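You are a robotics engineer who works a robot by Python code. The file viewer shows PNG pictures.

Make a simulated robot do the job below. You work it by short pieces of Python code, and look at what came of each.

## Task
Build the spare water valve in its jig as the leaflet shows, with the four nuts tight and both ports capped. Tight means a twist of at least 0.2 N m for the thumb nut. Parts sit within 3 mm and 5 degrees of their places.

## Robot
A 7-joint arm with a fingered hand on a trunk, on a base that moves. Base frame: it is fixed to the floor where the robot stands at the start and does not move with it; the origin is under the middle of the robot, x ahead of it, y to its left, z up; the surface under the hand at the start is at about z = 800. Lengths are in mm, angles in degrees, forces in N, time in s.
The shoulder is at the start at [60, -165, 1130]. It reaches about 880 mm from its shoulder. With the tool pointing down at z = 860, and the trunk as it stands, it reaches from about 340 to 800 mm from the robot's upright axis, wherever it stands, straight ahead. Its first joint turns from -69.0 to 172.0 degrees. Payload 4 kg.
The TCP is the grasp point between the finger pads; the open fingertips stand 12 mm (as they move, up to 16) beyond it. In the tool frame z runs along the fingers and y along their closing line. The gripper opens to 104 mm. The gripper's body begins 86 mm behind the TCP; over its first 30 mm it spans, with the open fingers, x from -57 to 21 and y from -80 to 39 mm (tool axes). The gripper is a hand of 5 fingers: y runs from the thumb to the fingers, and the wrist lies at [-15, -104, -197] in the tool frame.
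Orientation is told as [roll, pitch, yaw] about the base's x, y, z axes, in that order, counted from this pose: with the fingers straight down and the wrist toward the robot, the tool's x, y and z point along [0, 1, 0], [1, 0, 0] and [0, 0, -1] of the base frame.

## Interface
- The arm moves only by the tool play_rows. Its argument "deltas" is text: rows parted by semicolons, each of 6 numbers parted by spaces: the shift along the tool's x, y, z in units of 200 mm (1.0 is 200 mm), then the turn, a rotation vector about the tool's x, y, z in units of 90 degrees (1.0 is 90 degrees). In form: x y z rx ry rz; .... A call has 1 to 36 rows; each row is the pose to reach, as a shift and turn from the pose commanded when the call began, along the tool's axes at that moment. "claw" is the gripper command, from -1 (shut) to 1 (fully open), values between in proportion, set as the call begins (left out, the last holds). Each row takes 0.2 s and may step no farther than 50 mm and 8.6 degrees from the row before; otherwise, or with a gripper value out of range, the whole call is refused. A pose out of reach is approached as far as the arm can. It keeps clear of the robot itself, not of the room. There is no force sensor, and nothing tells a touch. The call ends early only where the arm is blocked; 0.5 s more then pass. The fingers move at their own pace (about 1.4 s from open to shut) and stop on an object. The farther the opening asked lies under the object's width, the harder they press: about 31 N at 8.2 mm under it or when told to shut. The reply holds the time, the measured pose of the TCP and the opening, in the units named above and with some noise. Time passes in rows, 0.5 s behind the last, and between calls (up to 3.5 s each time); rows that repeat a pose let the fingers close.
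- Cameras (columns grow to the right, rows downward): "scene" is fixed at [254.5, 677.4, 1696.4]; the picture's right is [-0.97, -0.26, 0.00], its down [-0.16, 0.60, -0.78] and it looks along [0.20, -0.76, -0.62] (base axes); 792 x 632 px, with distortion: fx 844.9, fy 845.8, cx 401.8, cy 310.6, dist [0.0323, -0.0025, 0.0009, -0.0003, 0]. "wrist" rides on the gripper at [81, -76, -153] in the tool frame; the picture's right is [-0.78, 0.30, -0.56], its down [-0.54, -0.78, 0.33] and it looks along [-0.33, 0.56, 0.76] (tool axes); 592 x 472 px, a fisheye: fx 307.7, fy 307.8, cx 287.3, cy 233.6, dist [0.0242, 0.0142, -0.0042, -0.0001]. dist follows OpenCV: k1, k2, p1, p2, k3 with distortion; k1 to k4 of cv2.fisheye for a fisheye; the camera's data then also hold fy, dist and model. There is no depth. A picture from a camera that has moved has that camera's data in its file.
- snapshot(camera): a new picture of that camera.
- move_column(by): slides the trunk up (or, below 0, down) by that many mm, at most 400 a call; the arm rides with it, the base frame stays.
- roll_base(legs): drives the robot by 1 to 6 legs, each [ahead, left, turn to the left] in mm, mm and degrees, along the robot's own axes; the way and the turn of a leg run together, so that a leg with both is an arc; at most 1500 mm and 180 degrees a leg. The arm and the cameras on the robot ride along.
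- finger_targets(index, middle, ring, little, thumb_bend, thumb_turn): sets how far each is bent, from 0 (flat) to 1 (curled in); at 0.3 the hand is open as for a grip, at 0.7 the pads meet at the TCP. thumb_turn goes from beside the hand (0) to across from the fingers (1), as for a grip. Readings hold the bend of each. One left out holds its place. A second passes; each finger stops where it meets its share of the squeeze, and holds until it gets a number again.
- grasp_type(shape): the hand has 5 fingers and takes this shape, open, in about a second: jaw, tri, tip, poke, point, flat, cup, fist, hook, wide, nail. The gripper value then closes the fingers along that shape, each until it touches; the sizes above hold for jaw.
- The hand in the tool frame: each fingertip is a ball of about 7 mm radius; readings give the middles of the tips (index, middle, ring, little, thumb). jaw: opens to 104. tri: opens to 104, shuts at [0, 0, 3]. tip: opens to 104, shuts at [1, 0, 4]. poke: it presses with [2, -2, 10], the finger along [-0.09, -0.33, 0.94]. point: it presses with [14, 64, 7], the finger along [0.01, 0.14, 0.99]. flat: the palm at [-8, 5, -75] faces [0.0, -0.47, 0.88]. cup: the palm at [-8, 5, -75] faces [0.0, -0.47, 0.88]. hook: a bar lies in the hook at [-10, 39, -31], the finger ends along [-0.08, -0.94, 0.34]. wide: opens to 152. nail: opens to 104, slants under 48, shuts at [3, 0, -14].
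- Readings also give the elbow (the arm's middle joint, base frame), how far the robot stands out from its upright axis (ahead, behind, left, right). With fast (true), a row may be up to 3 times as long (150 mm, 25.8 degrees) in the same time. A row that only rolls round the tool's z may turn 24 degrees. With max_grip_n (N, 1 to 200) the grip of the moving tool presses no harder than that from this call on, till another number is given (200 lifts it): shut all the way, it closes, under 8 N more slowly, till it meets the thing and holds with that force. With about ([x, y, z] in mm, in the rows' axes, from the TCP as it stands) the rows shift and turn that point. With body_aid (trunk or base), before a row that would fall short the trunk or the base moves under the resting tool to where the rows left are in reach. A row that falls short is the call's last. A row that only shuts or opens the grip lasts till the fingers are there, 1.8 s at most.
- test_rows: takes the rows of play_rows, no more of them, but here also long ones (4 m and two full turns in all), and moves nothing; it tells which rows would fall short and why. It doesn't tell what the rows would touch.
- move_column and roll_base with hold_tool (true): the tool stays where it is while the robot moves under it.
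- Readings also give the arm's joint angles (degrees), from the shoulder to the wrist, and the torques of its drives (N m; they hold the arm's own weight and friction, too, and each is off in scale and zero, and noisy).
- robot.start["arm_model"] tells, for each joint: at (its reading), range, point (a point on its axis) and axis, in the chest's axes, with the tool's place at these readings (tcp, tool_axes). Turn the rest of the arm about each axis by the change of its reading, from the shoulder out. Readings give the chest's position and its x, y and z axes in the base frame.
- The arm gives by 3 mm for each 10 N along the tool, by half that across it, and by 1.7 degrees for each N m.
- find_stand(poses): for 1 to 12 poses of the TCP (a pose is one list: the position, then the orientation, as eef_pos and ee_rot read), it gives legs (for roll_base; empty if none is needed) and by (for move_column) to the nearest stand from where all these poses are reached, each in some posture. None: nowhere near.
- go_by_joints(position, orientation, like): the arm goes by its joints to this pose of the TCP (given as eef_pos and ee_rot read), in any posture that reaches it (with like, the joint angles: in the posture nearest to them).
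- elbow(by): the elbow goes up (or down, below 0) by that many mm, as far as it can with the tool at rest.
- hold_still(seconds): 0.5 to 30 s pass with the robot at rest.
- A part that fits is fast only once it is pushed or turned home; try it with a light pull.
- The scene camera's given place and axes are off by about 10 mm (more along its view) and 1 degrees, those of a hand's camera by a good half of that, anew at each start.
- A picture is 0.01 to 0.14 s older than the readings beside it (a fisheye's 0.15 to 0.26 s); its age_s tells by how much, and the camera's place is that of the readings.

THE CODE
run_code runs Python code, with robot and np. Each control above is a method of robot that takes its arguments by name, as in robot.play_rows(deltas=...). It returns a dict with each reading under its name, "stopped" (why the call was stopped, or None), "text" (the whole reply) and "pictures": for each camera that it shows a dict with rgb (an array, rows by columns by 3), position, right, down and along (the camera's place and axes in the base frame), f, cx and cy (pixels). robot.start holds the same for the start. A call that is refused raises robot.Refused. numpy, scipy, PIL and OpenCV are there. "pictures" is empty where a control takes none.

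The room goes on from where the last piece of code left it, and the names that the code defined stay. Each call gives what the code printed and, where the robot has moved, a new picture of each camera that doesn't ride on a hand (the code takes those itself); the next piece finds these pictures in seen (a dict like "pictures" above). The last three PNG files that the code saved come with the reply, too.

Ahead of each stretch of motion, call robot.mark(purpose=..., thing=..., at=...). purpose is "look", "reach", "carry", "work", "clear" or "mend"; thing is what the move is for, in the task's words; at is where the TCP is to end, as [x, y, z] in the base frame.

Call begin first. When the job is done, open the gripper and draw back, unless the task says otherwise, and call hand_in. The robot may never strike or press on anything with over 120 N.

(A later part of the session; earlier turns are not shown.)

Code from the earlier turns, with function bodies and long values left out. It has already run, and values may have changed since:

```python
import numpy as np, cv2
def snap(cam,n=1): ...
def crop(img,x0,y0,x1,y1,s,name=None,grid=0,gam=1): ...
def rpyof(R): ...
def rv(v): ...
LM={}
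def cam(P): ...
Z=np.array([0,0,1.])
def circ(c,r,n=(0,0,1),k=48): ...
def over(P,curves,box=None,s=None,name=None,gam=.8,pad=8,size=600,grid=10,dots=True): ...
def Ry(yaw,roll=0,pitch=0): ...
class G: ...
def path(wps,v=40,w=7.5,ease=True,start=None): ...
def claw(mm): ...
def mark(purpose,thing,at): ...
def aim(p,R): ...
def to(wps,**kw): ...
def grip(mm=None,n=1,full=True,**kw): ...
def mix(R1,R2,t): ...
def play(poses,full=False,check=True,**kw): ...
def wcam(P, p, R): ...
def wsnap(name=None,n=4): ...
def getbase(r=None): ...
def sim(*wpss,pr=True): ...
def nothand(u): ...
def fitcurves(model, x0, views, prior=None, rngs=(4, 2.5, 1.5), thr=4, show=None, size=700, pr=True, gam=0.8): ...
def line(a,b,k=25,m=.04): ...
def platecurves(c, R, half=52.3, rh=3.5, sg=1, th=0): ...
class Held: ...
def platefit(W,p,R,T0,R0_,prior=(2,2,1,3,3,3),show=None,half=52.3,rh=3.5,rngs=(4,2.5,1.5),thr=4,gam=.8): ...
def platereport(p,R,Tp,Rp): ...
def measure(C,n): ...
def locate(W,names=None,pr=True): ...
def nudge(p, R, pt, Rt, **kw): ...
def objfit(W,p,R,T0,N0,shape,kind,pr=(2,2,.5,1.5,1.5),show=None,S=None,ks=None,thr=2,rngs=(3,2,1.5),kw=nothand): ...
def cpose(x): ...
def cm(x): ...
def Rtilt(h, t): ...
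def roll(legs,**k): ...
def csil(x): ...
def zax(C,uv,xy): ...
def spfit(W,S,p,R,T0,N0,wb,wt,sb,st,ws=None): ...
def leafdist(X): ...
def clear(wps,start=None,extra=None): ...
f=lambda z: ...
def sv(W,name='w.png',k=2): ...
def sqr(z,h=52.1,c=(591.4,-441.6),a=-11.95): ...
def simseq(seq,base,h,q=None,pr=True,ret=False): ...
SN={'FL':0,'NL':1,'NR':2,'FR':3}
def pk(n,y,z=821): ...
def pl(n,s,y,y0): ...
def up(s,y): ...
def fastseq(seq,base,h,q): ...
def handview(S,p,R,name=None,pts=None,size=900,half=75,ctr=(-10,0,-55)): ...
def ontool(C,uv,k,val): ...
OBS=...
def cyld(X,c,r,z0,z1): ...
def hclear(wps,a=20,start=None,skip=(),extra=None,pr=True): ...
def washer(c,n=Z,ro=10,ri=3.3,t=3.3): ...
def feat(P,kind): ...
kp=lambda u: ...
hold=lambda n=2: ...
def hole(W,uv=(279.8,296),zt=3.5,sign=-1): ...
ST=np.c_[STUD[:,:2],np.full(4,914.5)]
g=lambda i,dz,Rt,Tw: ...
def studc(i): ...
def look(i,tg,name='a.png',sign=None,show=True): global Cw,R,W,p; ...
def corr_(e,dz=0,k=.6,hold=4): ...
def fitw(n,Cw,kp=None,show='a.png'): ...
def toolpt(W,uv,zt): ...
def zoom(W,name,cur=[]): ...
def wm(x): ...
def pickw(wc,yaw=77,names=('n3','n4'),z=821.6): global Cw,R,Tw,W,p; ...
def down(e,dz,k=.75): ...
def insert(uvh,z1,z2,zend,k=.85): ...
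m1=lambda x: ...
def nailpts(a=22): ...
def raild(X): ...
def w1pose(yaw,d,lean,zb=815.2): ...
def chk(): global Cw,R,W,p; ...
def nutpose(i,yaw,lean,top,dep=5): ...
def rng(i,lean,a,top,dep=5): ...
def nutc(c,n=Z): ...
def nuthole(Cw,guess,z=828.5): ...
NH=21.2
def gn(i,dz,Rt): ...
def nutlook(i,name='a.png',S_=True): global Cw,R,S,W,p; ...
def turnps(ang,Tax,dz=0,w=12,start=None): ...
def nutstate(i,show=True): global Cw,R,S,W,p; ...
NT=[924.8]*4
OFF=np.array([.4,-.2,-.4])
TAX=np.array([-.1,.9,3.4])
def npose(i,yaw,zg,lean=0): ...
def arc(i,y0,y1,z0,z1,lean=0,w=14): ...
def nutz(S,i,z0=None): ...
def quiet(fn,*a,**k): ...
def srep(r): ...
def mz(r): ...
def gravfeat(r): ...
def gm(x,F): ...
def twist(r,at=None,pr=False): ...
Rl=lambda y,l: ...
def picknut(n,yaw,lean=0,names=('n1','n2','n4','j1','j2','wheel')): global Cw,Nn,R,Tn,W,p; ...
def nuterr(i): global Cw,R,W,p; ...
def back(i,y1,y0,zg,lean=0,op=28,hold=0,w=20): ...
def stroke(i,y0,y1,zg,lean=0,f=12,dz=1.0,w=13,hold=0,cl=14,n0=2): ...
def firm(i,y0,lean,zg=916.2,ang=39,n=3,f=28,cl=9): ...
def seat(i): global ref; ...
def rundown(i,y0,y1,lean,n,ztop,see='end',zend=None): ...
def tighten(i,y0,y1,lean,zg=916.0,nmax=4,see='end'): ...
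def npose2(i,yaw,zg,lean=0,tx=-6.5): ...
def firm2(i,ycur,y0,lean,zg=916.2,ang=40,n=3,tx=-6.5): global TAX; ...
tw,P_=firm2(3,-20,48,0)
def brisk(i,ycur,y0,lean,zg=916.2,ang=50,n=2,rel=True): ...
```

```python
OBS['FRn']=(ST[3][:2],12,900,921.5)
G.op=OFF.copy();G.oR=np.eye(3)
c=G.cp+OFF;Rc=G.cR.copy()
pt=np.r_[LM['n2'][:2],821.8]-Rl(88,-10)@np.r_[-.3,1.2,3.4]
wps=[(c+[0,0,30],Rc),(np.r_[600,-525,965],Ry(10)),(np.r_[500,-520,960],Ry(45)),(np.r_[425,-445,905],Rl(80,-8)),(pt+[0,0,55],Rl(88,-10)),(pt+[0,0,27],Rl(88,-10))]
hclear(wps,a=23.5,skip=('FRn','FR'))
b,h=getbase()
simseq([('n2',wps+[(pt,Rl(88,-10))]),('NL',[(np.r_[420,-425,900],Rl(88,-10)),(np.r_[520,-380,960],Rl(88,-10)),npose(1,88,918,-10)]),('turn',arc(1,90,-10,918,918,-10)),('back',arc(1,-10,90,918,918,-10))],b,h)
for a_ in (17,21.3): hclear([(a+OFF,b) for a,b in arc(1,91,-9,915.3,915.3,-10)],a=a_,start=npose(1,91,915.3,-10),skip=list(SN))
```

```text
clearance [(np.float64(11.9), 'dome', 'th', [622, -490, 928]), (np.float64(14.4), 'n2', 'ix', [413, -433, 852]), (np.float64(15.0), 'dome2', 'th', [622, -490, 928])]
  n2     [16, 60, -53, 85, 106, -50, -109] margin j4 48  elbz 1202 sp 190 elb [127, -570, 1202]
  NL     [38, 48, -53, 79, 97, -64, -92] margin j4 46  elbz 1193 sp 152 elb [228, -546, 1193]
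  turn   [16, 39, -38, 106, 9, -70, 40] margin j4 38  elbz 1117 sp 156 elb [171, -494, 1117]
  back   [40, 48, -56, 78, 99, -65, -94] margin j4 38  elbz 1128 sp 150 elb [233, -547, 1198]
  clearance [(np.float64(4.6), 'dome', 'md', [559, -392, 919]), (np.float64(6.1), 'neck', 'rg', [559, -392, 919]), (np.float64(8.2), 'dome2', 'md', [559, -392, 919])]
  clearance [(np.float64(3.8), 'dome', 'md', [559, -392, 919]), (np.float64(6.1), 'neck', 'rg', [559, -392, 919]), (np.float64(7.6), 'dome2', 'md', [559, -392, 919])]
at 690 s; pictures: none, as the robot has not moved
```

```python
mark('reach','thumb nut',pt)
to(wps,v=38,w=8,hold=3,claw=claw(35))
W=wsnap('n2a',8);p,R=locate(W,['n2','j1','j2','wheel']);Cw=wcam(W,p,R);print(p,rpyof(R))
S=snap('scene',10);print('NR',nutz(S,2,921.4),'FL',nutz(S,0,921),'FR',nutz(S,3,921.4))
def picknut(n,yaw,lean=0,names=('j1','j2','wheel')):
    global W,p,R,Cw,Tn,Nn
    c,u=nuthole(Cw,LM[n]);print('nut',c-LM[n])
    Rt=Ry(yaw)@rv([0,lean,0]);pt=np.r_[c[:2],822]-Rt@np.r_[-.2,.9,3.4]
    G.op=p-G.cp; G.oR=R@G.cR.T
    to([(pt+[0,0,14],Rt),(pt,Rt)],v=9,hold=3)
    W=wsnap(None,4);p,R=locate(W,[k for k in names if k!=n]);Cw=wcam(W,p,R);c2,u=nuthole(Cw,c);e=p-pt-(c2-c);print('err',np.round(e,1))
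    if np.abs(e[:2]).max()>1.8 or abs(e[2])>2: play([(G.cp-e*[.6,.6,.7],G.cR)]*2)
    grip(16,n=3,max_grip_n=7)
    W=wsnap(None,4);p,R=locate(W,[k for k in names if k!=n]);Cw=wcam(W,p,R);c3,u=nuthole(Cw,c2);Tn=R.T@(c3-p);Nn=R.T@Z;print('moved',np.round(c3-c2,1),'in hand',Tn,u)
    over(Cw,nutc(c3),size=700,gam=.5,name='a.png',pad=14)
picknut('n2',88,-10)
```

```text
t 693.9 pos [414.1, -434.0, 850.3] rot [-10.2, -0.2, 88.0] w 34.5 | meas-cmd [ 1.2 -1.  -2.2] [ 0.2 -0.2 -0. ] | q [16, 63, -51, 90, 105, -50, -106] 
  locate ['j2'] [ 0.3   0.84  0.45  0.   -0.02  0.04] res 0.26
[ 414.43 -433.51  850.99] [-10.31  -0.18  88.04]
NR (np.float64(921.39), array([409.54, 227.96])) FL (np.float64(921.01), array([342.63, 239.58])) FR (np.float64(921.13), array([366.37, 215.75]))
nut [0.32 0.47 0.04]
t 695.5 pos [413.7, -432.0, 825.6] rot [-9.8, -0.1, 88.1] w 34.5 | meas-cmd [ 1.5 -0.1 -1.2] [ 0.3 -0.1  0.1] | q [16, 60, -52, 86, 104, -50, -108] 
  locate ['j2'] [-0.13  0.75 -0.1   0.01  0.    0.02] res 0.27
err [-1.2  1.9  0.2]
t 696.0 pos [414.2, -433.0, 823.9] rot [-9.8, -0.1, 88.1] w 34.5 | meas-cmd [ 1.3  0.1 -2.8] [ 0.3 -0.1  0.1] | q [16, 59, -52, 85, 104, -50, -108] 
t 697.7 pos [414.2, -432.7, 824.1] rot [-9.8, -0.1, 88.1] w 17.1 | meas-cmd [ 1.3  0.4 -2.6] [ 0.3 -0.1  0.1] | q [16, 59, -52, 85, 104, -50, -108] 
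   tips [[8.5, 15.0, 3.6], [-7.4, 16.0, 4.1], [-24.0, -7.6, -62.6], [-36.0, -7.1, -68.3], [0.0, -17.3, 3.0]] bend [0.64, 0.63, 1.0, 1.0, 0.63, 1.0] tq [7.94, 11.82, 5.98, 2.97, 0.52, -0.13, -0.02]
  locate ['j2'] [ 0.12  0.74  0.24 -0.   -0.01  0.03] res 0.22
moved [-0.4  0.8  0. ] in hand [-1.06  0.42 -3.77] [285.39 293.6 ]
at 698 s; pictures: scene, a.png
```

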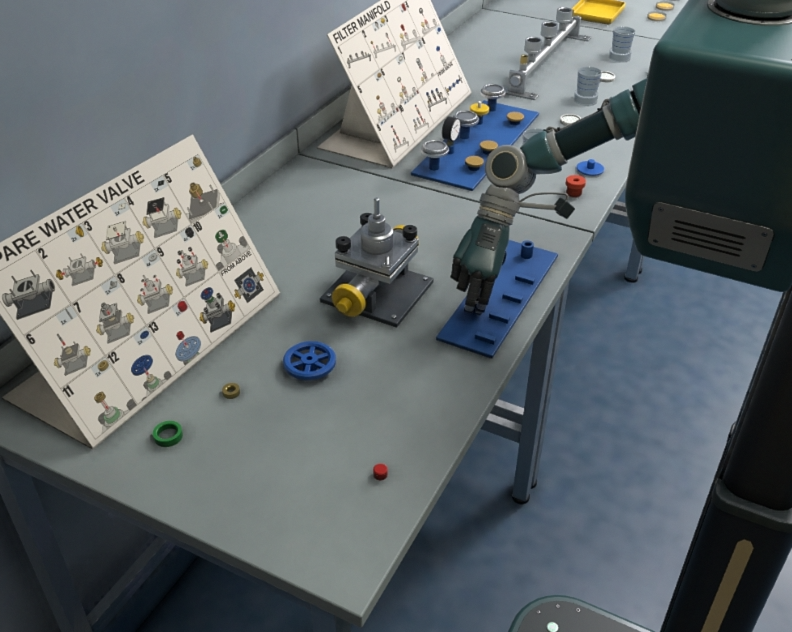

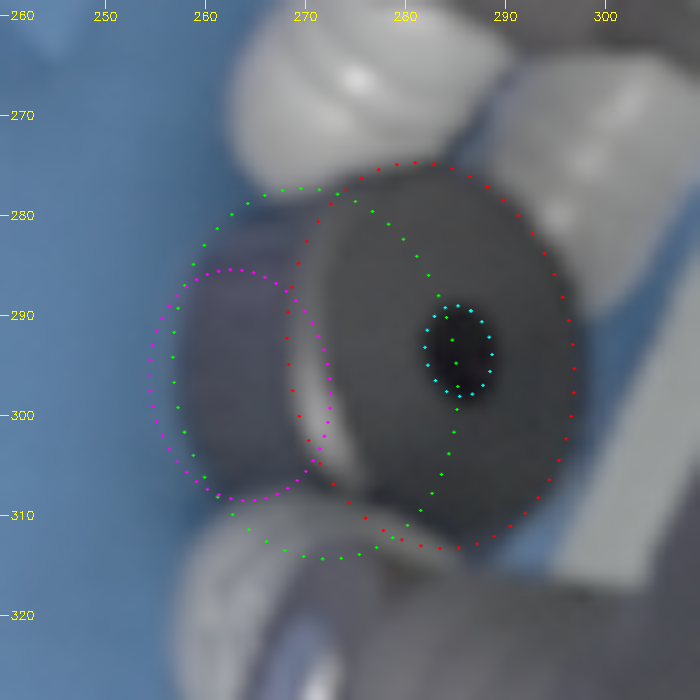

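```python
mark('carry','thumb nut',[560,-393,922])
G.op=np.array([.8,-.5,-1.]);G.oR=np.eye(3)
Rt=Rl(88,-10)
wps=[(G.cp+[0,0,28],G.cR),(np.r_[470,-400,935],Rt),(gn(1,30,Rt)+[-22,8,0],Rt),(gn(1,24,Rt),Rt),(gn(1,5,Rt),Rt)]
hclear(wps,a=18,skip=('n2',),extra=circ(Tn-NH*Nn,8))
to(wps,v=34,w=7,hold=4,full=True)
del OBS['n2'];LMS=['j1','j2','wheel']
nutlook(1)
```

```text
clearance [(np.float64(6.5), 'NL', 'part', [559, -393, 937]), (np.float64(10.2), 'dome', 'th', [559, -393, 937]), (np.float64(12.5), 'dome2', 'th', [559, -393, 937])]
t 700.5 pos [559.3, -392.5, 935.6] rot [-10.3, -0.2, 87.9] w 18.6 | meas-cmd [ 0.7  0.5 -2.2] [ 0.2 -0.3 -0.1] | q [38, 48, -52, 82, 96, -66, -90] 
   tips [[8.5, 15.0, 3.6], [-8.3, 16.1, 2.6], [-26.3, -5.0, -65.6], [-37.2, -4.5, -70.1], [0.0, -17.3, 3.0]] bend [0.64, 0.64, 1.0, 1.0, 0.63, 1.0] tq [12.72, 7.74, 6.92, 3.89, 0.72, 0.15, 0.05]
  locate ['j1', 'j2'] [ 1.09  0.63  0.63  0.02 -0.04  0.02] res 0.43
foot - stud [1.28 0.79 4.63] top z 940.3 axis [-0.5 -0. ]
at 701 s; pictures: scene, a.png
```

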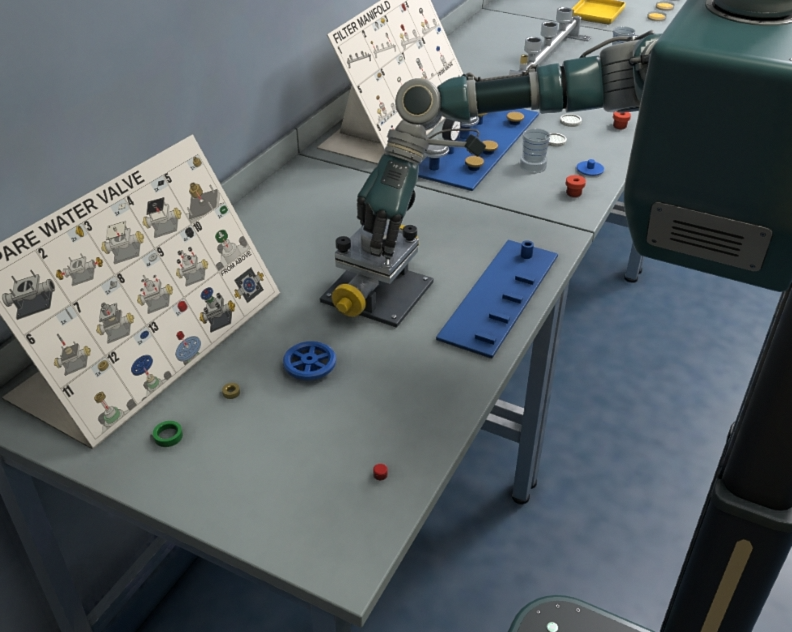

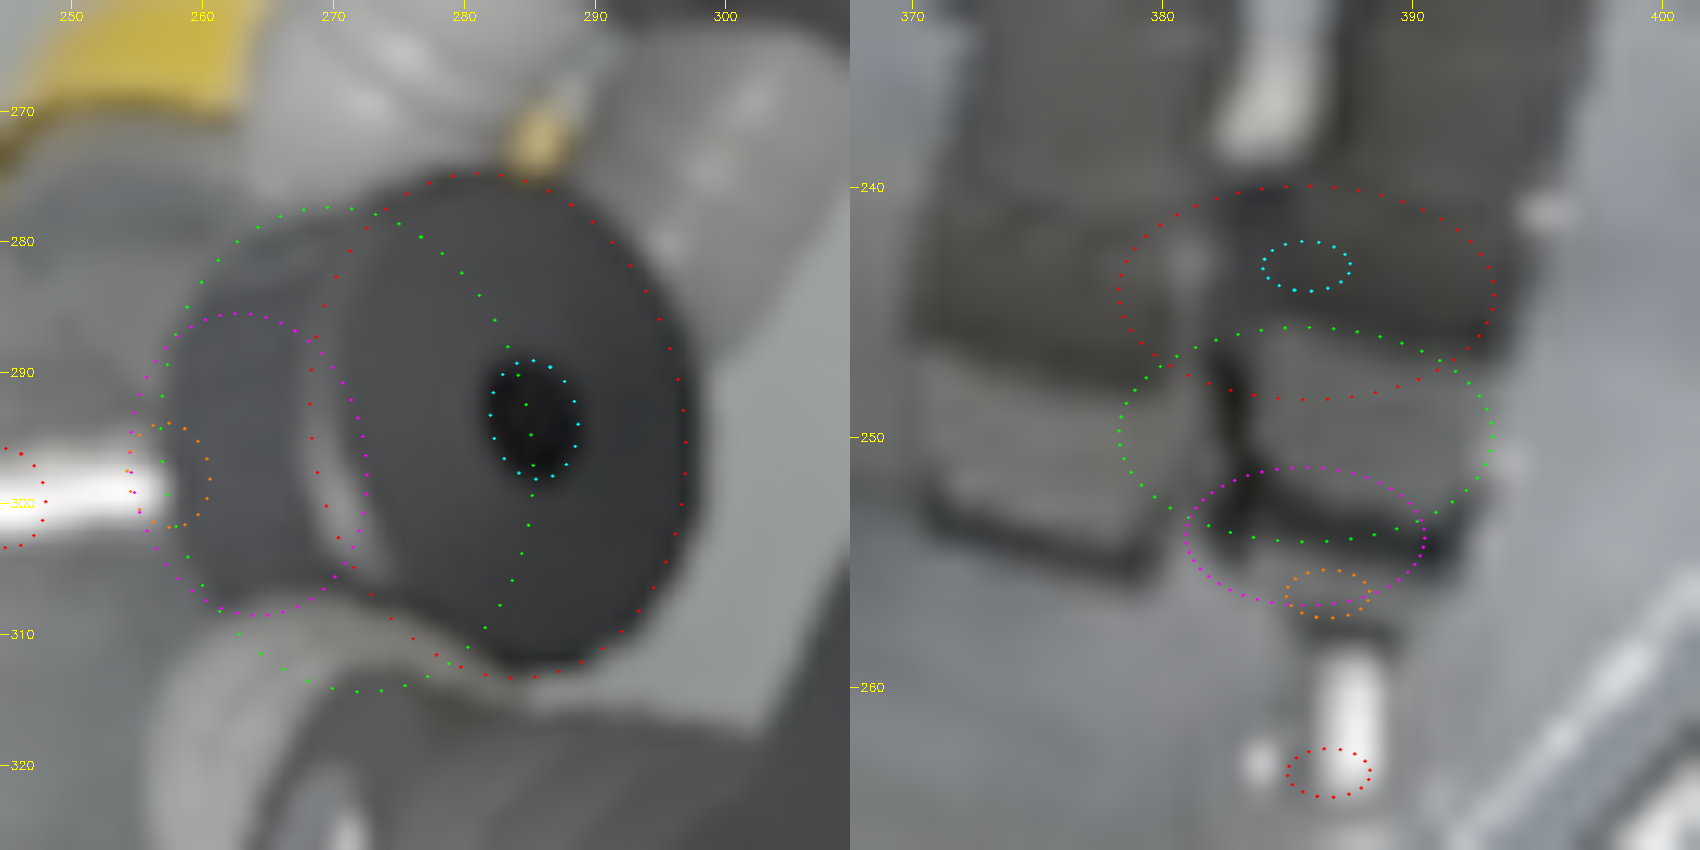

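```python
seat(1)
```

```text
t 701.8 pos [559.8, -393.0, 932.3] rot [-10.3, -0.1, 87.9] w 18.2 | meas-cmd [ 1.9  0.5 -2.7] [ 0.1 -0.3 -0.1] | q [38, 48, -52, 81, 96, -65, -90] 
  foot-stud [0.19 0.46 0.84] hole px [1.1 0.6]
t 704.1 pos [558.9, -393.2, 921.7] rot [-10.2, -0.3, 88.0] w 18.1 | meas-cmd [1.2 0.5 0.2] [ 0.3 -0.2 -0. ] | q [37, 48, -52, 80, 96, -65, -91] 
   tips [[9.3, 16.7, 4.6], [-8.9, 15.8, 3.9], [-25.0, -5.5, -64.2], [-36.0, -6.2, -68.0], [-0.4, -17.7, 2.9]] bend [0.64, 0.63, 1.0, 1.0, 0.63, 1.0] tq [13.46, 6.79, 6.54, 3.64, 0.59, 0.39, -0.05]
(array([ 1.8,  0.8, -1.9]), array([-0.01,  0.03, -0.06]))
  locate ['j1', 'j2'] [-0.05  0.11  0.    0.01  0.   -0.03] res 0.18
foot - stud [ -0.57  -0.08 -10.1 ] top z 925.6 axis [-0.4 -0. ]
at 704 s; pictures: scene, a.png
```

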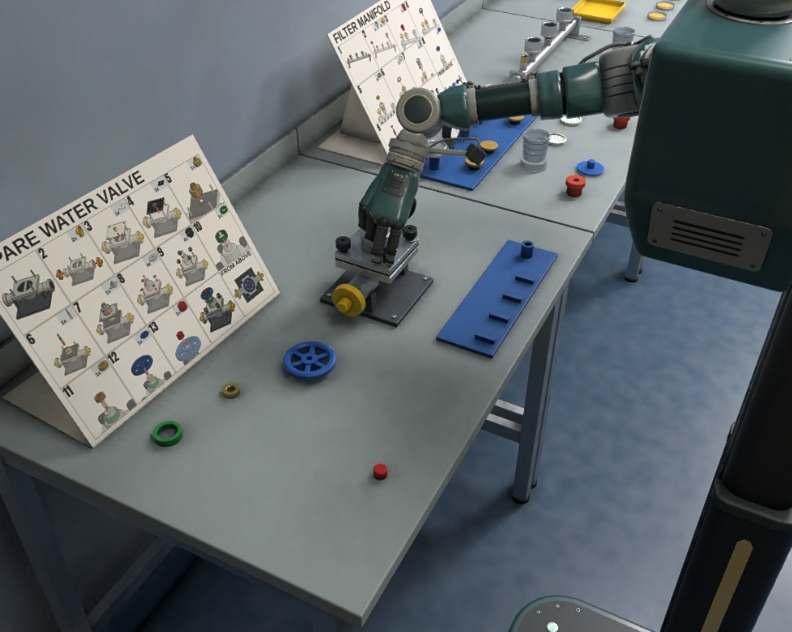

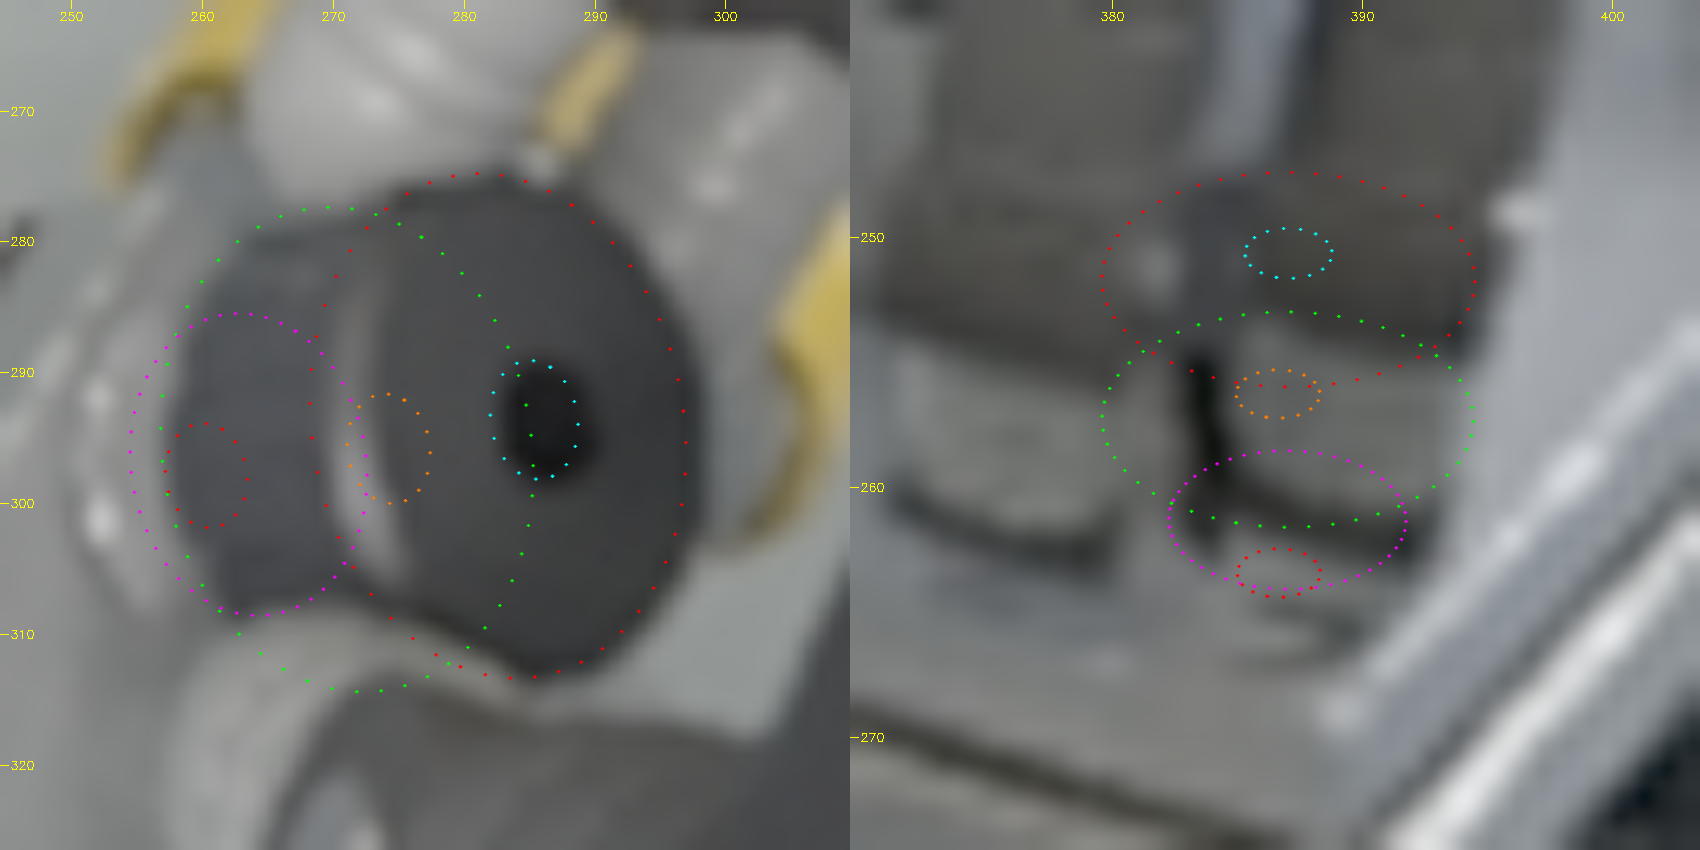

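```python
mark('work','thumb nut',[560,-393,918])
NT[1]=925.1
Tax=R.T@(np.r_[ST[1][:2],p[2]-3]-p);print(Tax)
st_=(G.cp-[0,0,1.2],G.cR)
ps=turnps(-97,Tax,-.6,w=8.3,start=st_)
r=play([st_]+ps,full=True);print(twist(r))
S=snap('scene',8);z_=nutz(S,1);print(z_)
over(cam(S),nutc(np.r_[ST[1][:2],925]),box=(367,232,407,272),size=600,name='a.png',gam=.6)
r=back(1,-9,91,918.8,-10);print(twist(r))
if 924.2<z_[0]<925.6: zt_=rundown(1,91,-9,-10,14,z_[0],see='end',zend=921.5)
```

```text
[-0.54  0.52  3.15]
t 707.3 pos [559.6, -391.3, 920.3] rot [-9.9, -0.6, -9.2] w 19.4 | meas-cmd [1.1 0.8 0.6] [ 0.  -0.6 -0.2] | q [16, 39, -39, 106, 9, -69, 39] 
   tips [[8.5, 15.3, 4.4], [-8.5, 15.0, 4.5], [-25.1, -3.4, -65.2], [-36.5, -4.9, -70.2], [-1.1, -17.7, 2.0]] bend [0.64, 0.64, 1.0, 1.0, 0.62, 1.0] tq [9.95, 6.24, 5.63, 5.53, -0.71, 0.59, 0.09]
(np.float64(0.08), np.float64(0.05), [1.0, 0.0, 1.0])
(np.float64(924.91), array([386.53, 250.95]))
t 709.9 pos [560.1, -394.9, 923.8] rot [-10.5, -0.2, 90.8] w 28.8 | meas-cmd [ 1.3 -1.1  1.3] [ 0.2 -0.5 -0.2] | q [41, 49, -58, 79, 100, -64, -95] 
(np.float64(0.08), np.float64(0.05), [-1.0, -0.0, -0.0])
0 t 713 w 18.9 twist 0.08 [2.0, 0.0, 1.0] exp 924.65 (np.float64(924.63), array([386.68, 251.09]))
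1 t 718 w 19.2 twist -0.04 [1.0, 1.0, 1.0] exp 924.39 (np.float64(924.32), array([386.66, 251.25]))
2 t 724 w 19.4 twist 0.16 [2.0, 2.0, 1.0] exp 924.13 (np.float64(923.92), array([386.55, 251.46]))
3 t 729 w 17.8 twist 0.03 [1.0, -2.0, 1.0] exp 923.88 (np.float64(923.8), array([386.61, 251.51]))
4 t 735 w 18.5 twist -0.03 [-0.0, 2.0, -0.0] exp 923.62 (np.float64(923.5), array([386.59, 251.67]))
5 t 740 w 18.4 twist 0.07 [2.0, -0.0, 1.0] exp 923.36 (np.float64(923.4), array([386.62, 251.72]))
6 t 745 w 18.0 twist 0.13 [1.0, 2.0, 0.0] exp 923.10 (np.float64(923.12), array([386.66, 251.87]))
7 t 751 w 19.4 twist 0.04 [1.0, 1.0, 0.0] exp 922.84 (np.float64(922.86), array([386.56, 252.  ]))
8 t 756 w 19.1 twist -0.01 [1.0, 1.0, 0.0] exp 922.59 (np.float64(922.57), array([386.47, 252.15]))
9 t 762 w 20.9 twist 0.03 [0.0, 1.0, 0.0] exp 922.33 (np.float64(922.48), array([386.72, 252.19]))
10 t 767 w 17.8 twist 0.02 [2.0, 0.0, 1.0] exp 922.07 (np.float64(922.27), array([386.76, 252.3 ]))
11 t 773 w 17.8 twist 0.05 [1.0, -0.0, 1.0] exp 921.81 (np.float64(922.07), array([386.59, 252.4 ]))
12 t 778 w 18.6 twist -0.0 [2.0, 2.0, 1.0] exp 921.55 (np.float64(921.59), array([386.73, 252.65]))
13 t 784 w 18.0 twist 0.01 [2.0, -0.0, 1.0] exp 921.29 (np.float64(921.3), array([386.72, 252.79]))
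at 786 s; pictures: scene, a.png
```

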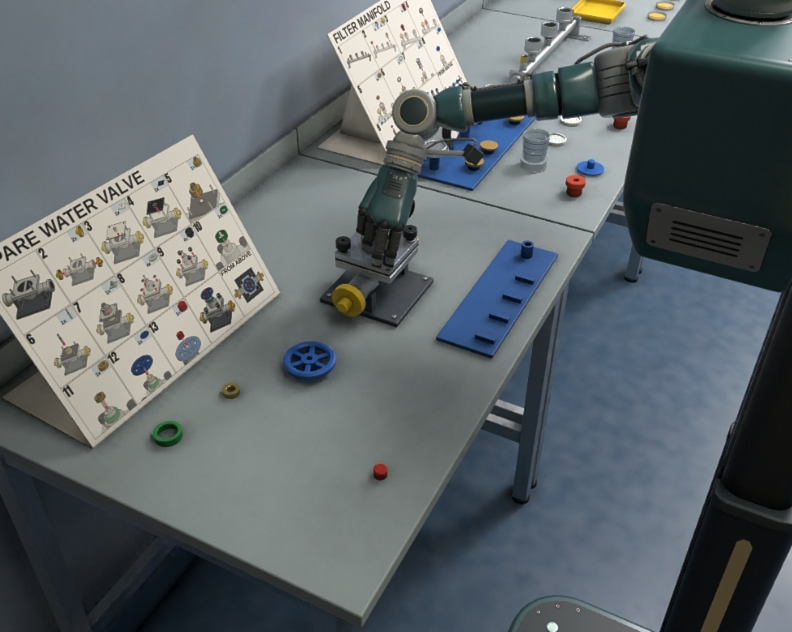

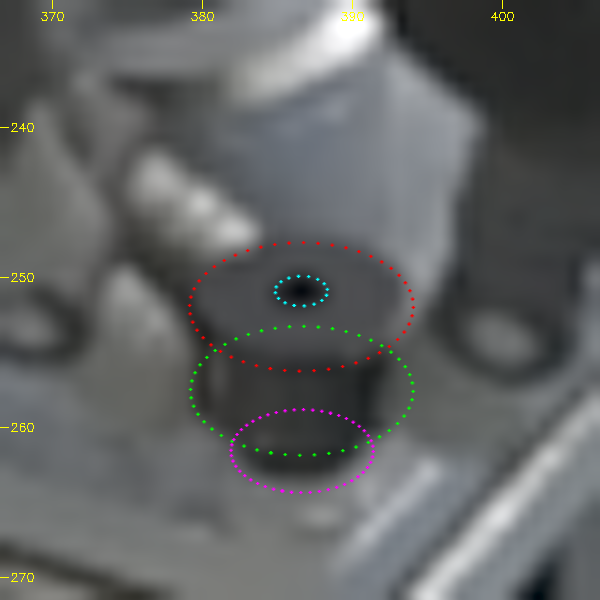

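```python
def twist2(i,y0,lean,zg=916.0,ang=50,close=True):
    tw=[npose(i,y0-ang*s,zg,lean) for s in (0,.5,1)]
    r=quiet(play,([tw[0]]*2 if close else [])+tw[1:],claw=claw(9),max_grip_n=31,fast=True,check=False);t_=twist(r);print(srep(r),'twist',t_);return t_[0],r['fingertips'][4][0]
yc=91;done=False
for k in range(3):
    a=twist2(1,yc,-10);yc-=50
    if a[1]<-6.5: done=True;break
    if yc>30 and a[1]>-3:
        a=twist2(1,yc,-10,close=False);yc-=50
        if a[1]<-7.5: done=True;break
    print('    ',nutz(snap('scene',6),1,921.2))
    quiet(back,1,yc,60,916,-10);yc=60
print(done,yc,nutz(snap('scene',8),1,921.2))
```

```text
t 788 w 13.9 e [-0.3 -0.9 -4.2] rot [ 0.3 -0.2 -0.1] tq [-0.13, 1.34, 0.03] tips [[9, 15], [-10, 15], [-1, -16]] twist (np.float64(0.11), np.float64(0.05), [3.0, 0.0, 1.0])
t 789 w 14.0 e [ 0.7  0.9 -3.6] rot [ 0.4 -0.2 -0.2] tq [-1.08, 1.01, 0.09] tips [[10, 14], [-8, 15], [-3, -16]] twist (np.float64(0.1), np.float64(0.05), [3.0, -1.0, 2.0])
     (np.float64(921.02), array([386.73, 252.94]))
t 793 w 13.1 e [ 2.2 -0.2 -2.5] rot [ 0.3 -0.   0. ] tq [-0.21, 0.79, 0.08] tips [[10, 13], [-8, 15], [-8, -15]] twist (np.float64(0.08), np.float64(0.05), [1.0, 0.0, 0.0])
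True 10 (np.float64(920.63), array([386.86, 253.14]))
at 793 s; pictures: scene
```

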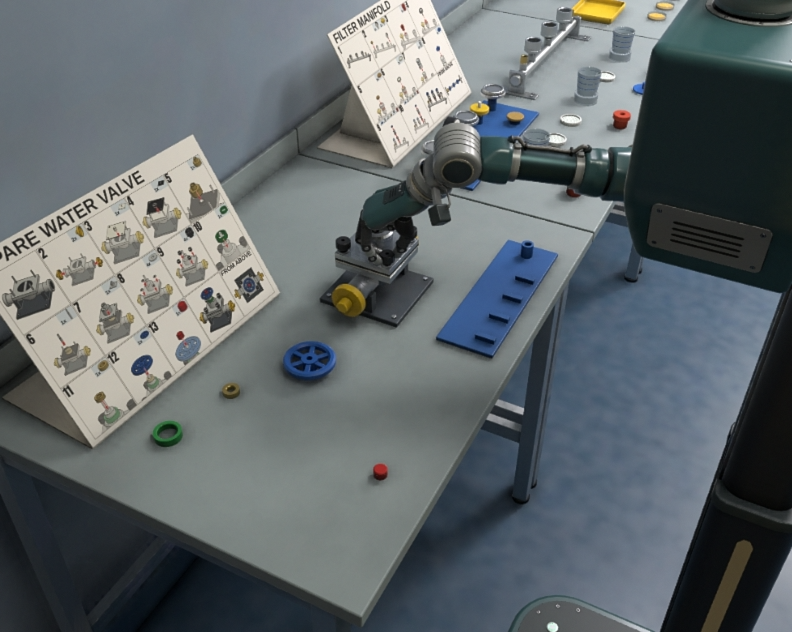

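```python
def slow(i,y0,lean,steps,da=4.5,zg=916.0):
    o=[]
    for k in range(1,steps+1):
        r=quiet(play,[npose(i,y0-da*k,zg,lean)],check=False);t_=twist(r);o.append(t_[0]);print(srep(r),'twist',t_)
        if r['fingertips'][4][0]>4.5 or r['fingertips'][4][1]>-12: break
    return y0-da*k,o
yc,o=slow(1,10,-10,4)
```

```text
t 794 w 14.5 e [ 0.9 -2.2 -3. ] rot [ 0.1 -0.2  0.2] tq [0.21, 1.07, 0.25] tips [[10, 15], [-9, 13], [-3, -16]] twist (np.float64(0.16), np.float64(0.05), [1.0, 3.0, 1.0])
t 794 w 13.9 e [ 1.  -2.7 -2.7] rot [-0.   0.1  0.1] tq [0.3, 1.25, 0.4] tips [[9, 15], [-9, 13], [-3, -15]] twist (np.float64(0.29), np.float64(0.05), [1.0, 4.0, 1.0])
t 795 w 13.8 e [ 1.7 -1.5 -2.7] rot [-0.1 -0.3  0.1] tq [0.6, 1.18, 0.49] tips [[9, 15], [-9, 12], [-3, -15]] twist (np.float64(0.34), np.float64(0.05), [1.0, 5.0, 0.0])
t 796 w 13.8 e [ 1.7 -1.6 -2.6] rot [-0.4 -0.1  0.1] tq [0.67, 1.36, 0.53] tips [[9, 15], [-9, 12], [-3, -15]] twist (np.float64(0.34), np.float64(0.05), [1.0, 6.0, 0.0])
at 796 s; pictures: scene
```

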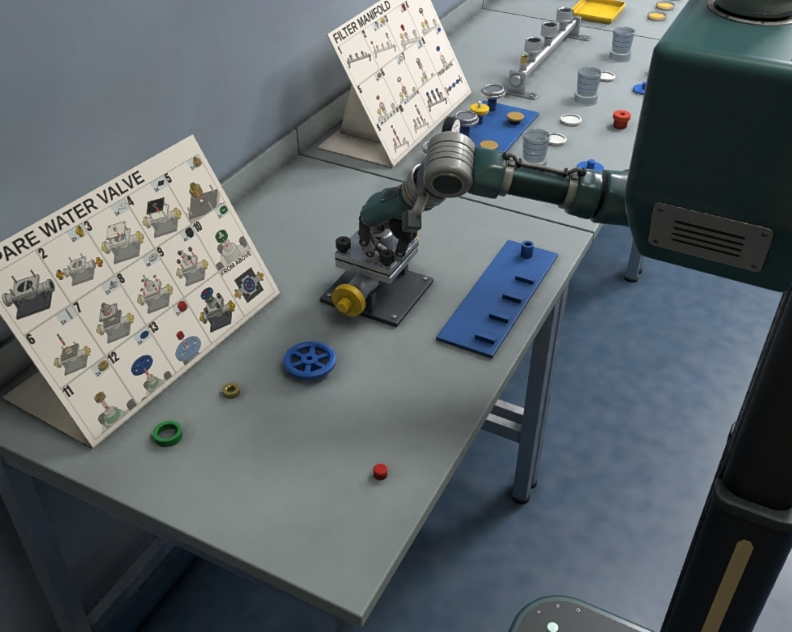

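```python
OBS['NLn']=(ST[1][:2],12,900,921.3)
def slowtight(i,y0,lean,zg=916.0,maxang=52):
    def seg(a,b_): n=int(np.ceil((b_-a)/1.4));return [npose(i,y0-s,zg,lean) for s in np.linspace(a,b_,n+1)[1:]]
    a=0;o=[]
    for b_ in (20,27,34,41,48,55):
        if b_>maxang: break
        r=quiet(play,([npose(i,y0,zg,lean)]*2 if a==0 else [])+seg(a,b_),claw=claw(9),max_grip_n=31,check=False);t_=twist(r);o.append(t_[0]);print(b_,srep(r),'twist',t_);a=b_
        if r['fingertips'][4][0]>4.5 or r['fingertips'][4][1]>-12: break
        if o[-1]>=.36 or (len(o)>1 and np.mean(o[-2:])>=.29): break
    return y0-a,o
def hop(i0,i1,y1,lean1,via,op=33,zg=916.0,run=True):
    G.op=OFF.copy();G.oR=np.eye(3);c=G.cp+OFF;pt,Rt=npose(i1,y1,zg,lean1);pt=pt+OFF
    wps=[(c+[0,0,24],G.cR.copy())]+[(np.array(v,float),mix(G.cR,Rt,(k+1)/(len(via)+1))) for k,v in enumerate(via)]+[(pt+[0,0,28],Rt),(pt+[0,0,12],Rt),(pt,Rt)]
    cl=hclear(wps,a=op/2+7.3,skip=list(SN)+[list(SN)[i0]+'n',list(SN)[i1]+'n']);sim(wps)
    if run and cl[0]>3:
        mark('reach','thumb nut',pt)
        play([(G.cp,G.cR)]+path([aim(a,b) for a,b in wps],v=22,w=7.5),claw=claw(op),max_grip_n=20);mark('work','thumb nut',pt);return True
ok=hop(1,2,-25,0,[(535,-392,948),(518,-435,950)])
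if ok: yc,o=slowtight(2,-25,0)
```

```text
clearance [(np.float64(4.8), 'dome', 'md', [559, -392, 927]), (np.float64(8.1), 'dome2', 'md', [559, -392, 927]), (np.float64(10.4), 'sp2', 'lt', [559, -392, 927])]
  0      [3, 27, -6, 103, 12, -68, 26] margin j4 30  elbz 1068 sp 197 elb [124, -431, 1071]
t 798.9 pos [541.5, -471.3, 916.7] rot [0.2, 0.0, -25.0] w 33.9 | meas-cmd [-0.3  1.2 -3.1] [ 0.2 -0.1 -0. ] | q [2, 26, -6, 103, 11, -68, 26] 
20 t 803 w 15.4 e [ 0.9  2.3 -4.6] rot [ 0.4 -0.4  0.2] tq [-1.34, 0.33, 0.2] tips [[10, 13], [-8, 17], [-4, -14]] twist (np.float64(0.34), np.float64(0.05), [0.0, -3.0, 1.0])
27 t 804 w 15.6 e [ 1.6  2.9 -3.7] rot [-0.1 -0.4  0.4] tq [-1.54, 0.53, 0.26] tips [[9, 13], [-8, 17], [-3, -15]] twist (np.float64(0.36), np.float64(0.05), [1.0, -4.0, 2.0])
at 804 s; pictures: scene
```

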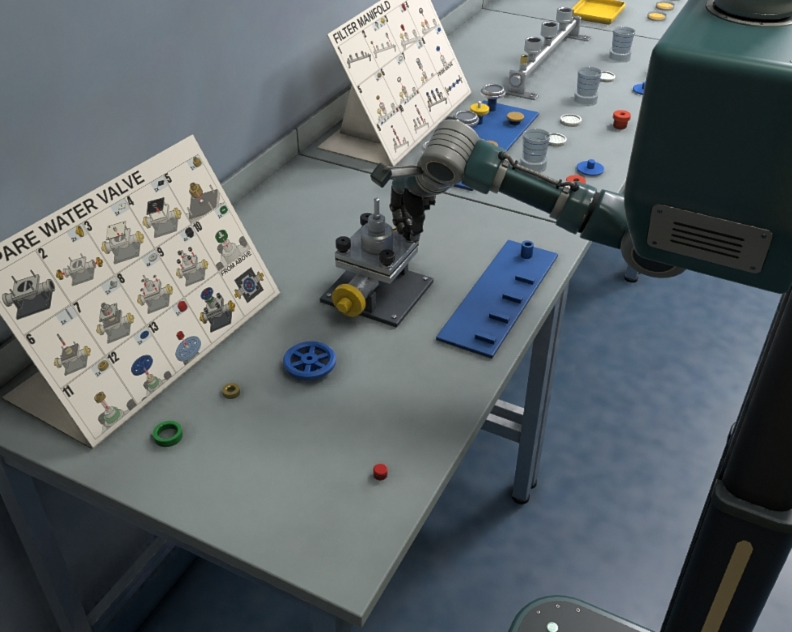

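```python
ok=hop(2,3,35,0,[(560,-500,948),(598,-510,950)],zg=917.2)
if ok: yc,o=slowtight(3,35,0,zg=917.2)
```

```text
clearance [(np.float64(19.0), 'dome', 'ix', [542, -472, 927]), (np.float64(23.0), 'dome2', 'ix', [542, -472, 927]), (np.float64(31.0), 'neck', 'ix', [542, -472, 927])]
  0      [28, 34, -16, 67, 66, -66, -53] margin j6 33  elbz 1053 sp 182 elb [234, -486, 1131]
t 808.8 pos [623.6, -489.3, 920.1] rot [0.1, -0.4, 34.9] w 35.4 | meas-cmd [ 1.8  1.  -0.9] [ 0.3 -0.3 -0.1] | q [28, 34, -17, 68, 66, -65, -52] 
20 t 813 w 14.0 e [ 1.2 -1.2 -1.9] rot [ 0.2 -0.3  0.1] tq [0.45, 0.95, 0.21] tips [[10, 14], [-11, 14], [-3, -15]] twist (np.float64(0.23), np.float64(0.05), [1.0, 1.0, 1.0])
27 t 815 w 14.3 e [ 0.9 -1.9 -2.9] rot [ 0.1 -0.4  0.4] tq [1.13, 0.33, 0.3] tips [[8, 15], [-9, 13], [-2, -16]] twist (np.float64(0.17), np.float64(0.05), [-2.0, 4.0, 0.0])
34 t 816 w 14.3 e [ 0.8 -2.2 -2.9] rot [-0.2 -0.5  0.4] tq [1.24, 0.34, 0.47] tips [[8, 15], [-9, 13], [-2, -16]] twist (np.float64(0.35), np.float64(0.05), [-2.0, 5.0, -0.0])
41 t 817 w 10.8 e [ 5.8  1.1 -2.7] rot [ 0.1 -0.7  0.1] tq [-0.05, -1.12, -0.07] tips [[8, 10], [-10, 10], [16, 6]] twist (np.float64(0.07), np.float64(0.05), [-7.0, -1.0, -4.0])
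at 817 s; pictures: scene
```

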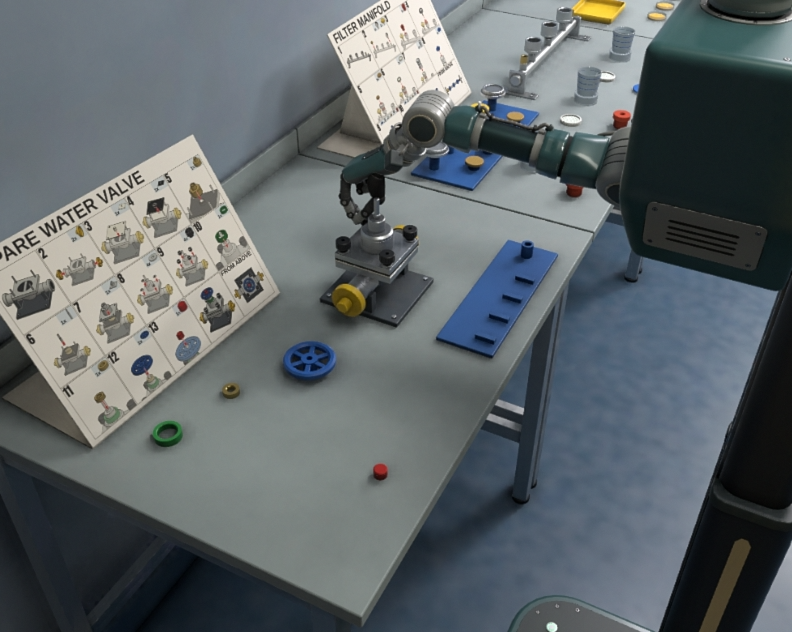

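```python
import inspect
print(G.cp, rpyof(G.cR), G.op)
print({k:v for k,v in G.r.items() if k not in('pictures','text')})
print(LM)
print(OBS)
```

```text
[ 621.7  -489.69  921.  ] [ 0.  0. -6.] [ 0.4 -0.2 -0.4]
{'stopped': None, 'time_s': 817.3, 'eef_pos': [627.5, -488.6, 918.3], 'ee_rot': [0.2, -0.7, -5.9], 'gripper_width': 10.8, 'shape': 'tri', 'bend': [0.69, 0.7, 1.0, 1.0, 0.75, 0.95], 'fingertips': [[8.1, 10.3, 3.2], [-10.1, 9.5, 1.6], [-24.4, -4.8, -66.3], [-37.0, -6.3, -71.0], [15.7, 5.9, -5.2]], 'joint angles': [17.9, 28.9, -11.6, 84.1, 30.0, -59.0, 1.9], 'joint torques': [8.92, 9.06, 4.67, 6.57, -0.05, -1.12, -0.07], 'elbow': [194.4, -455.6, 1094.6], "joints allow a turn about the tool's z of": [150.0, -90.0], 'trunk travel left (down, up)': [-869.0, 41.0], 'robot x, y, heading': [92.4, -100.1, -11.4], 'stands out': [653.0, 240.0, 240.0, 398.0], 'chest position': [101.2, -107.5, 1374.5], 'chest axes': [[0.9798, -0.1997, -0.0051], [0.1997, 0.9798, 0.0029], [0.0044, -0.0038, 1.0]]}
{'bon': array([ 815.38, -537.98,  865.69]), 'capA': array([ 489.28, -231.95,  825.67]), 'j1': array([ 541.46, -370.19,  812.46]), 'j2': array([ 516.86, -487.72,  812.48]), 'jc1': array([ 533.06, -356.62,  807.92]), 'jc2': array([ 503.88, -495.93,  807.95]), 'k1': array([603.28, -29.56, 801.74]), 'k2': array([649.1 ,  65.31, 801.88]), 'k3': array([742.92,  20.94, 802.03]), 'k4': array([698.02, -72.96, 801.88]), 'lf1': array([ 751.  , -387.67,  804.8 ]), 'lf2': array([870.73,  14.66, 803.38]), 'n1': array([ 435.14, -368.05,  828.45]), 'n2': array([ 414.23, -432.03,  828.46]), 'n3': array([ 410.35, -496.62,  828.52]), 'n4': array([ 393.63, -570.32,  828.52]), 'red': array([470.91, -50.1 , 811.27]), 's1b': array([ 559.15, -393.25,  882.26]), 's1t': array([ 559.16, -393.25,  914.54]), 's2b':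 array([ 542.34, -473.37,  882.27]), 's2t': array([ 542.34, -473.37,  914.5 ]), 's3b': array([ 622.29, -490.38,  882.34]), 's3t': array([ 622.32, -490.38,  914.57]), 's4b': array([ 639.27, -410.28,  882.31]), 's4t': array([ 639.28, -410.27,  914.53]), 't1': array([ 463.03, -343.71,  806.96]), 't2': array([ 366.34, -324.05,  806.97]), 'vc': array([ 590.95, -440.84,  882.26]), 'w2': array([ 371.51, -416.4 ,  819.76]), 'w3': array([ 370.42, -476.27,  819.72]), 'w4': array([ 348.53, -531.25,  819.78]), 'wh1': array([ 528.08, -647.27,  802.84]), 'whc': array([ 540.65, -636.63,  801.96]), 'wheel': array([ 638.69, -228.97,  817.51]), 'bh2': array([ 792.84, -592.69,  808.96]), 'bh3': array([ 763.76, -516.17,  808.95]), 'wh2': array([ 446.49, -642.71,  802.85]), 'wh3': array([ 442.08, -724.39,  802.76]), 'wh4': array([ 523.52, -728.9 ,  802.8 ]), 'j4': array([ 664.93, -395.8 ,  812.46]), 'w1': array([ 391.42, -385.75,  809.6 ])}
{'dome': (array([ 591.2, -441.7]), 26, 890, 927), 'dome2': (array([ 591.2, -441.7]), 22, 890, 932), 'neck': (array([ 591.2, -441.7]), 14, 890, 955), 'sp': (array([ 591.2, -441.7]), 5.5, 890, 960), 'sp2': (array([ 591.2, -441.7]), 4, 890, 989), 'FL': (array([ 639.94, -410.06]), 2.5, 890, 914.5), 'NL': (array([ 559.91, -393.11]), 2.5, 890, 914.5), 'NR': (array([ 542.96, -473.14]), 2.5, 890, 914.5), 'FR': (array([ 622.99, -490.09]), 2.5, 890, 914.5), 'holder': (array([ 357., -612.]), 10, 807, 835), 'NRn': (array([ 542.96, -473.14]), 12, 900, 921.6), 'FLn': (array([ 639.94, -410.06]), 12, 900, 921.3), 'FRn': (array([ 622.99, -490.09]), 12, 900, 921.5), 'NLn': (array([ 559.91, -393.11]), 12, 900, 921.3)}
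at 817 s; pictures: none, as the robot has not moved
```

```python
mark('clear','thumb nut',G.cp)
r=grip(33,n=3,max_grip_n=20)
print(r['fingertips'],r['eef_pos'],r['gripper_width'])
W=wsnap('w.png')
```

```text
t 818.6 pos [621.8, -490.3, 918.1] rot [0.1, -0.2, -6.3] w 32.8 | meas-cmd [ 0.1 -0.6 -2.9] [ 0.1 -0.2 -0.3] | q [18, 29, -12, 84, 30, -60, 2] 
   tips [[9.4, 23.4, 4.3], [-9.0, 22.8, 4.2], [-24.9, -7.1, -55.9], [-37.2, -7.8, -61.2], [-0.3, -24.7, 2.5]] bend [0.57, 0.58, 0.95, 0.97, 0.57, 1.0] tq [11.52, 8.25, 4.81, 6.07, 0.05, 0.74, -0.02]
[[9.4, 23.4, 4.3], [-9.0, 22.8, 4.2], [-24.9, -7.1, -55.9], [-37.2, -7.8, -61.2], [-0.3, -24.7, 2.5]] [621.8, -490.3, 918.1] 32.8
at 819 s; pictures: scene
```

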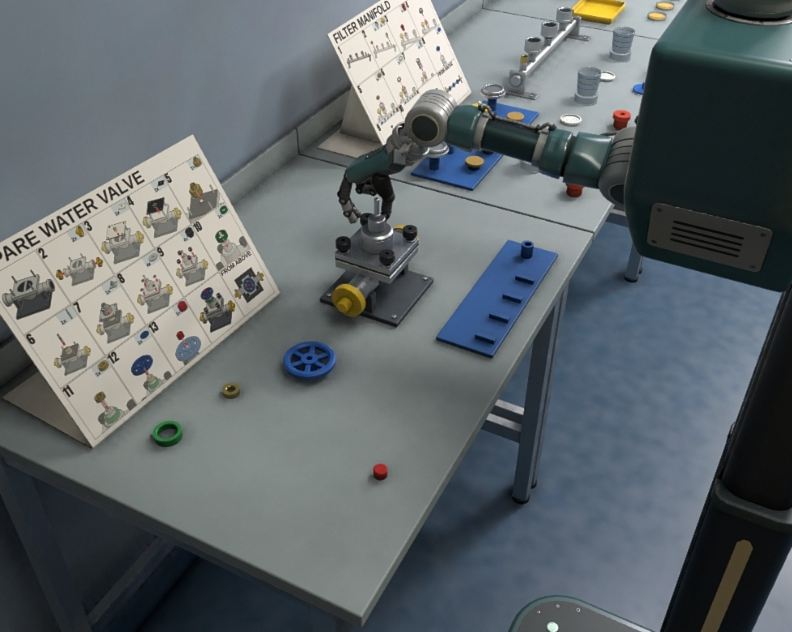

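```python
hop(3,0,1,-10,[(655,-480,950),(668,-435,950)],zg=917,run=False)
```

```text
  clearance [(np.float64(2.4), 'dome', 'th', [639, -409, 920]), (np.float64(5.5), 'dome2', 'th', [639, -409, 920]), (np.float64(12.8), 'neck', 'th', [647, -417, 949])]
  0      [20, 23, -22, 89, 15, -63, 6] margin j2 46  elbz 1085 sp 149 elb [217, -427, 1085]
at 819 s; pictures: none, as the robot has not moved
```

```python
ok=hop(3,0,1,-10,[(655,-480,950),(668,-435,950)],op=29.5,zg=917)
if ok:
    print(G.r['fingertips'])
    print(slowtight(0,1,-10,zg=917,maxang=34))
```

```text
clearance [(np.float64(3.1), 'dome', 'th', [639, -409, 920]), (np.float64(6.1), 'dome2', 'th', [639, -409, 920]), (np.float64(13.4), 'neck', 'th', [639, -409, 936])]
  0      [20, 23, -22, 89, 15, -63, 6] margin j2 46  elbz 1085 sp 149 elb [217, -427, 1085]
t 821.5 pos [639.3, -410.4, 917.0] rot [-9.7, -0.3, 1.1] w 30.2 | meas-cmd [ 0.7 -1.2 -3.7] [ 0.3 -0.3  0.1] | q [20, 23, -22, 89, 15, -63, 6] 
[[8.3, 22.1, 4.4], [-9.0, 22.2, 3.8], [-24.7, -6.6, -54.7], [-37.2, -7.8, -61.2], [-0.3, -22.9, 3.3]]
20 t 826 w 15.6 e [-0.1 -1.1 -3.9] rot [-0.   0.   0.5] tq [-0.73, 1.28, 0.26] tips [[10, 14], [-9, 15], [-3, -15]] twist (np.float64(0.23), np.float64(0.05), [3.0, 0.0, 2.0])
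27 t 827 w 15.7 e [-0.2 -1.3 -3.8] rot [ 0.5 -0.3  0.4] tq [-0.6, 1.28, 0.33] tips [[10, 14], [-10, 15], [-1, -16]] twist (np.float64(0.26), np.float64(0.05), [4.0, 1.0, 1.0])
34 t 828 w 12.0 e [ 6.  -3.  -3.3] rot [ 0.2 -0.5  0.1] tq [0.28, -1.28, -0.13] tips [[6, 11], [-8, 9], [15, 8]] twist (np.float64(0.05), np.float64(0.05), [-8.0, 1.0, -4.0])
(-33, [np.float64(0.23), np.float64(0.26), np.float64(0.05)])
at 828 s; pictures: scene
```

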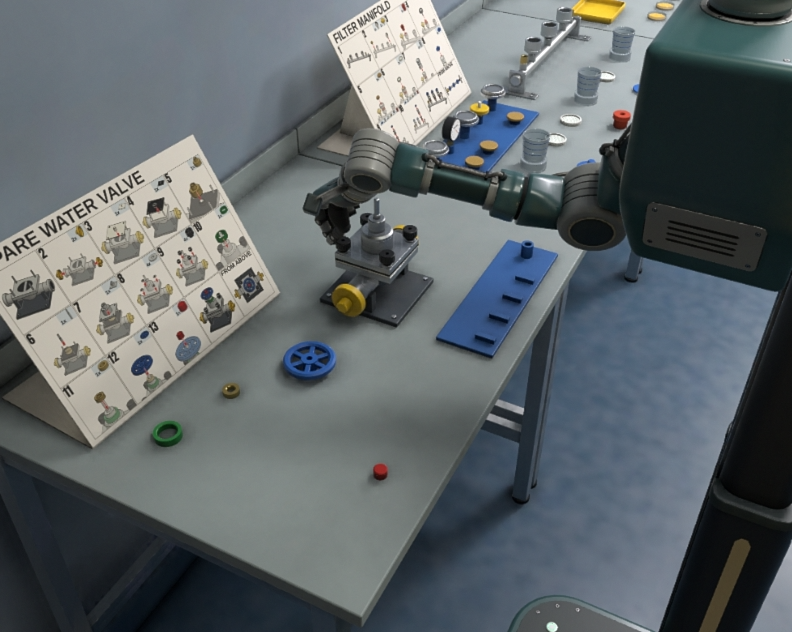

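```python
mark('work','thumb nut',G.cp)
r=grip(29.5,n=3,max_grip_n=20)
print('unloaded',twist(r))
if abs(r['fingertips'][4][0])<2:
    y0=-33;a=0;o=[]
    for b_ in (15,19,22,25,28,31):
        n=int(np.ceil((b_-a)/1.1))
        ps=([npose(0,y0,917,-10)]*3 if a==0 else [])+[npose(0,y0-s,917,-10) for s in np.linspace(a,b_,n+1)[1:]]
        r=quiet(play,ps,claw=claw(9),max_grip_n=31,check=False);t_=twist(r);o.append(t_[0]);print(b_,srep(r),'twist',t_);a=b_
        if r['fingertips'][4][0]>2 or r['fingertips'][4][1]>-12: break
        if len(o)>1 and np.mean(o[-2:])>=.29: break
    print(o)
```

```text
t 829.9 pos [639.9, -408.3, 918.1] rot [-9.6, 0.0, -32.9] w 29.3 | meas-cmd [ 0.7  0.5 -2.6] [ 0.3 -0.2  0.1] | q [22, 13, -21, 85, -11, -78, 38] 
   tips [[7.8, 21.8, 3.5], [-8.6, 21.8, 4.4], [-24.5, -6.8, -55.6], [-37.4, -7.9, -62.1], [0.0, -23.3, 3.4]] bend [0.59, 0.59, 0.95, 0.96, 0.58, 1.0] tq [12.93, 2.88, 3.27, 6.93, -0.62, 0.44, -0.02]
unloaded (np.float64(-0.03), np.float64(0.05), [0.0, -0.0, 0.0])
15 t 834 w 15.0 e [ 1.3  1.7 -2.8] rot [ 0.2 -0.4  0.3] tq [-1.56, -0.14, 0.03] tips [[8, 15], [-8, 16], [-2, -16]] twist (np.float64(0.14), np.float64(0.05), [-0.0, -4.0, 1.0])
19 t 835 w 15.0 e [ 1.4  1.6 -2.9] rot [ 0.2 -0.3  0.4] tq [-1.45, -0.01, 0.16] tips [[10, 12], [-8, 16], [-2, -16]] twist (np.float64(0.24), np.float64(0.05), [1.0, -3.0, 1.0])
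22 t 836 w 15.0 e [ 1.4  1.7 -2.7] rot [-0.1 -0.4  0.6] tq [-1.46, -0.21, 0.19] tips [[10, 12], [-8, 16], [-2, -16]] twist (np.float64(0.29), np.float64(0.05), [0.0, -3.0, 1.0])
25 t 837 w 14.6 e [ 1.3  1.3 -2.6] rot [ 0.3 -0.4  0.6] tq [-1.66, -0.19, 0.23] tips [[10, 12], [-8, 15], [-1, -16]] twist (np.float64(0.32), np.float64(0.05), [1.0, -3.0, 2.0])
[np.float64(0.14), np.float64(0.24), np.float64(0.29), np.float64(0.32)]
at 837 s; pictures: scene
```

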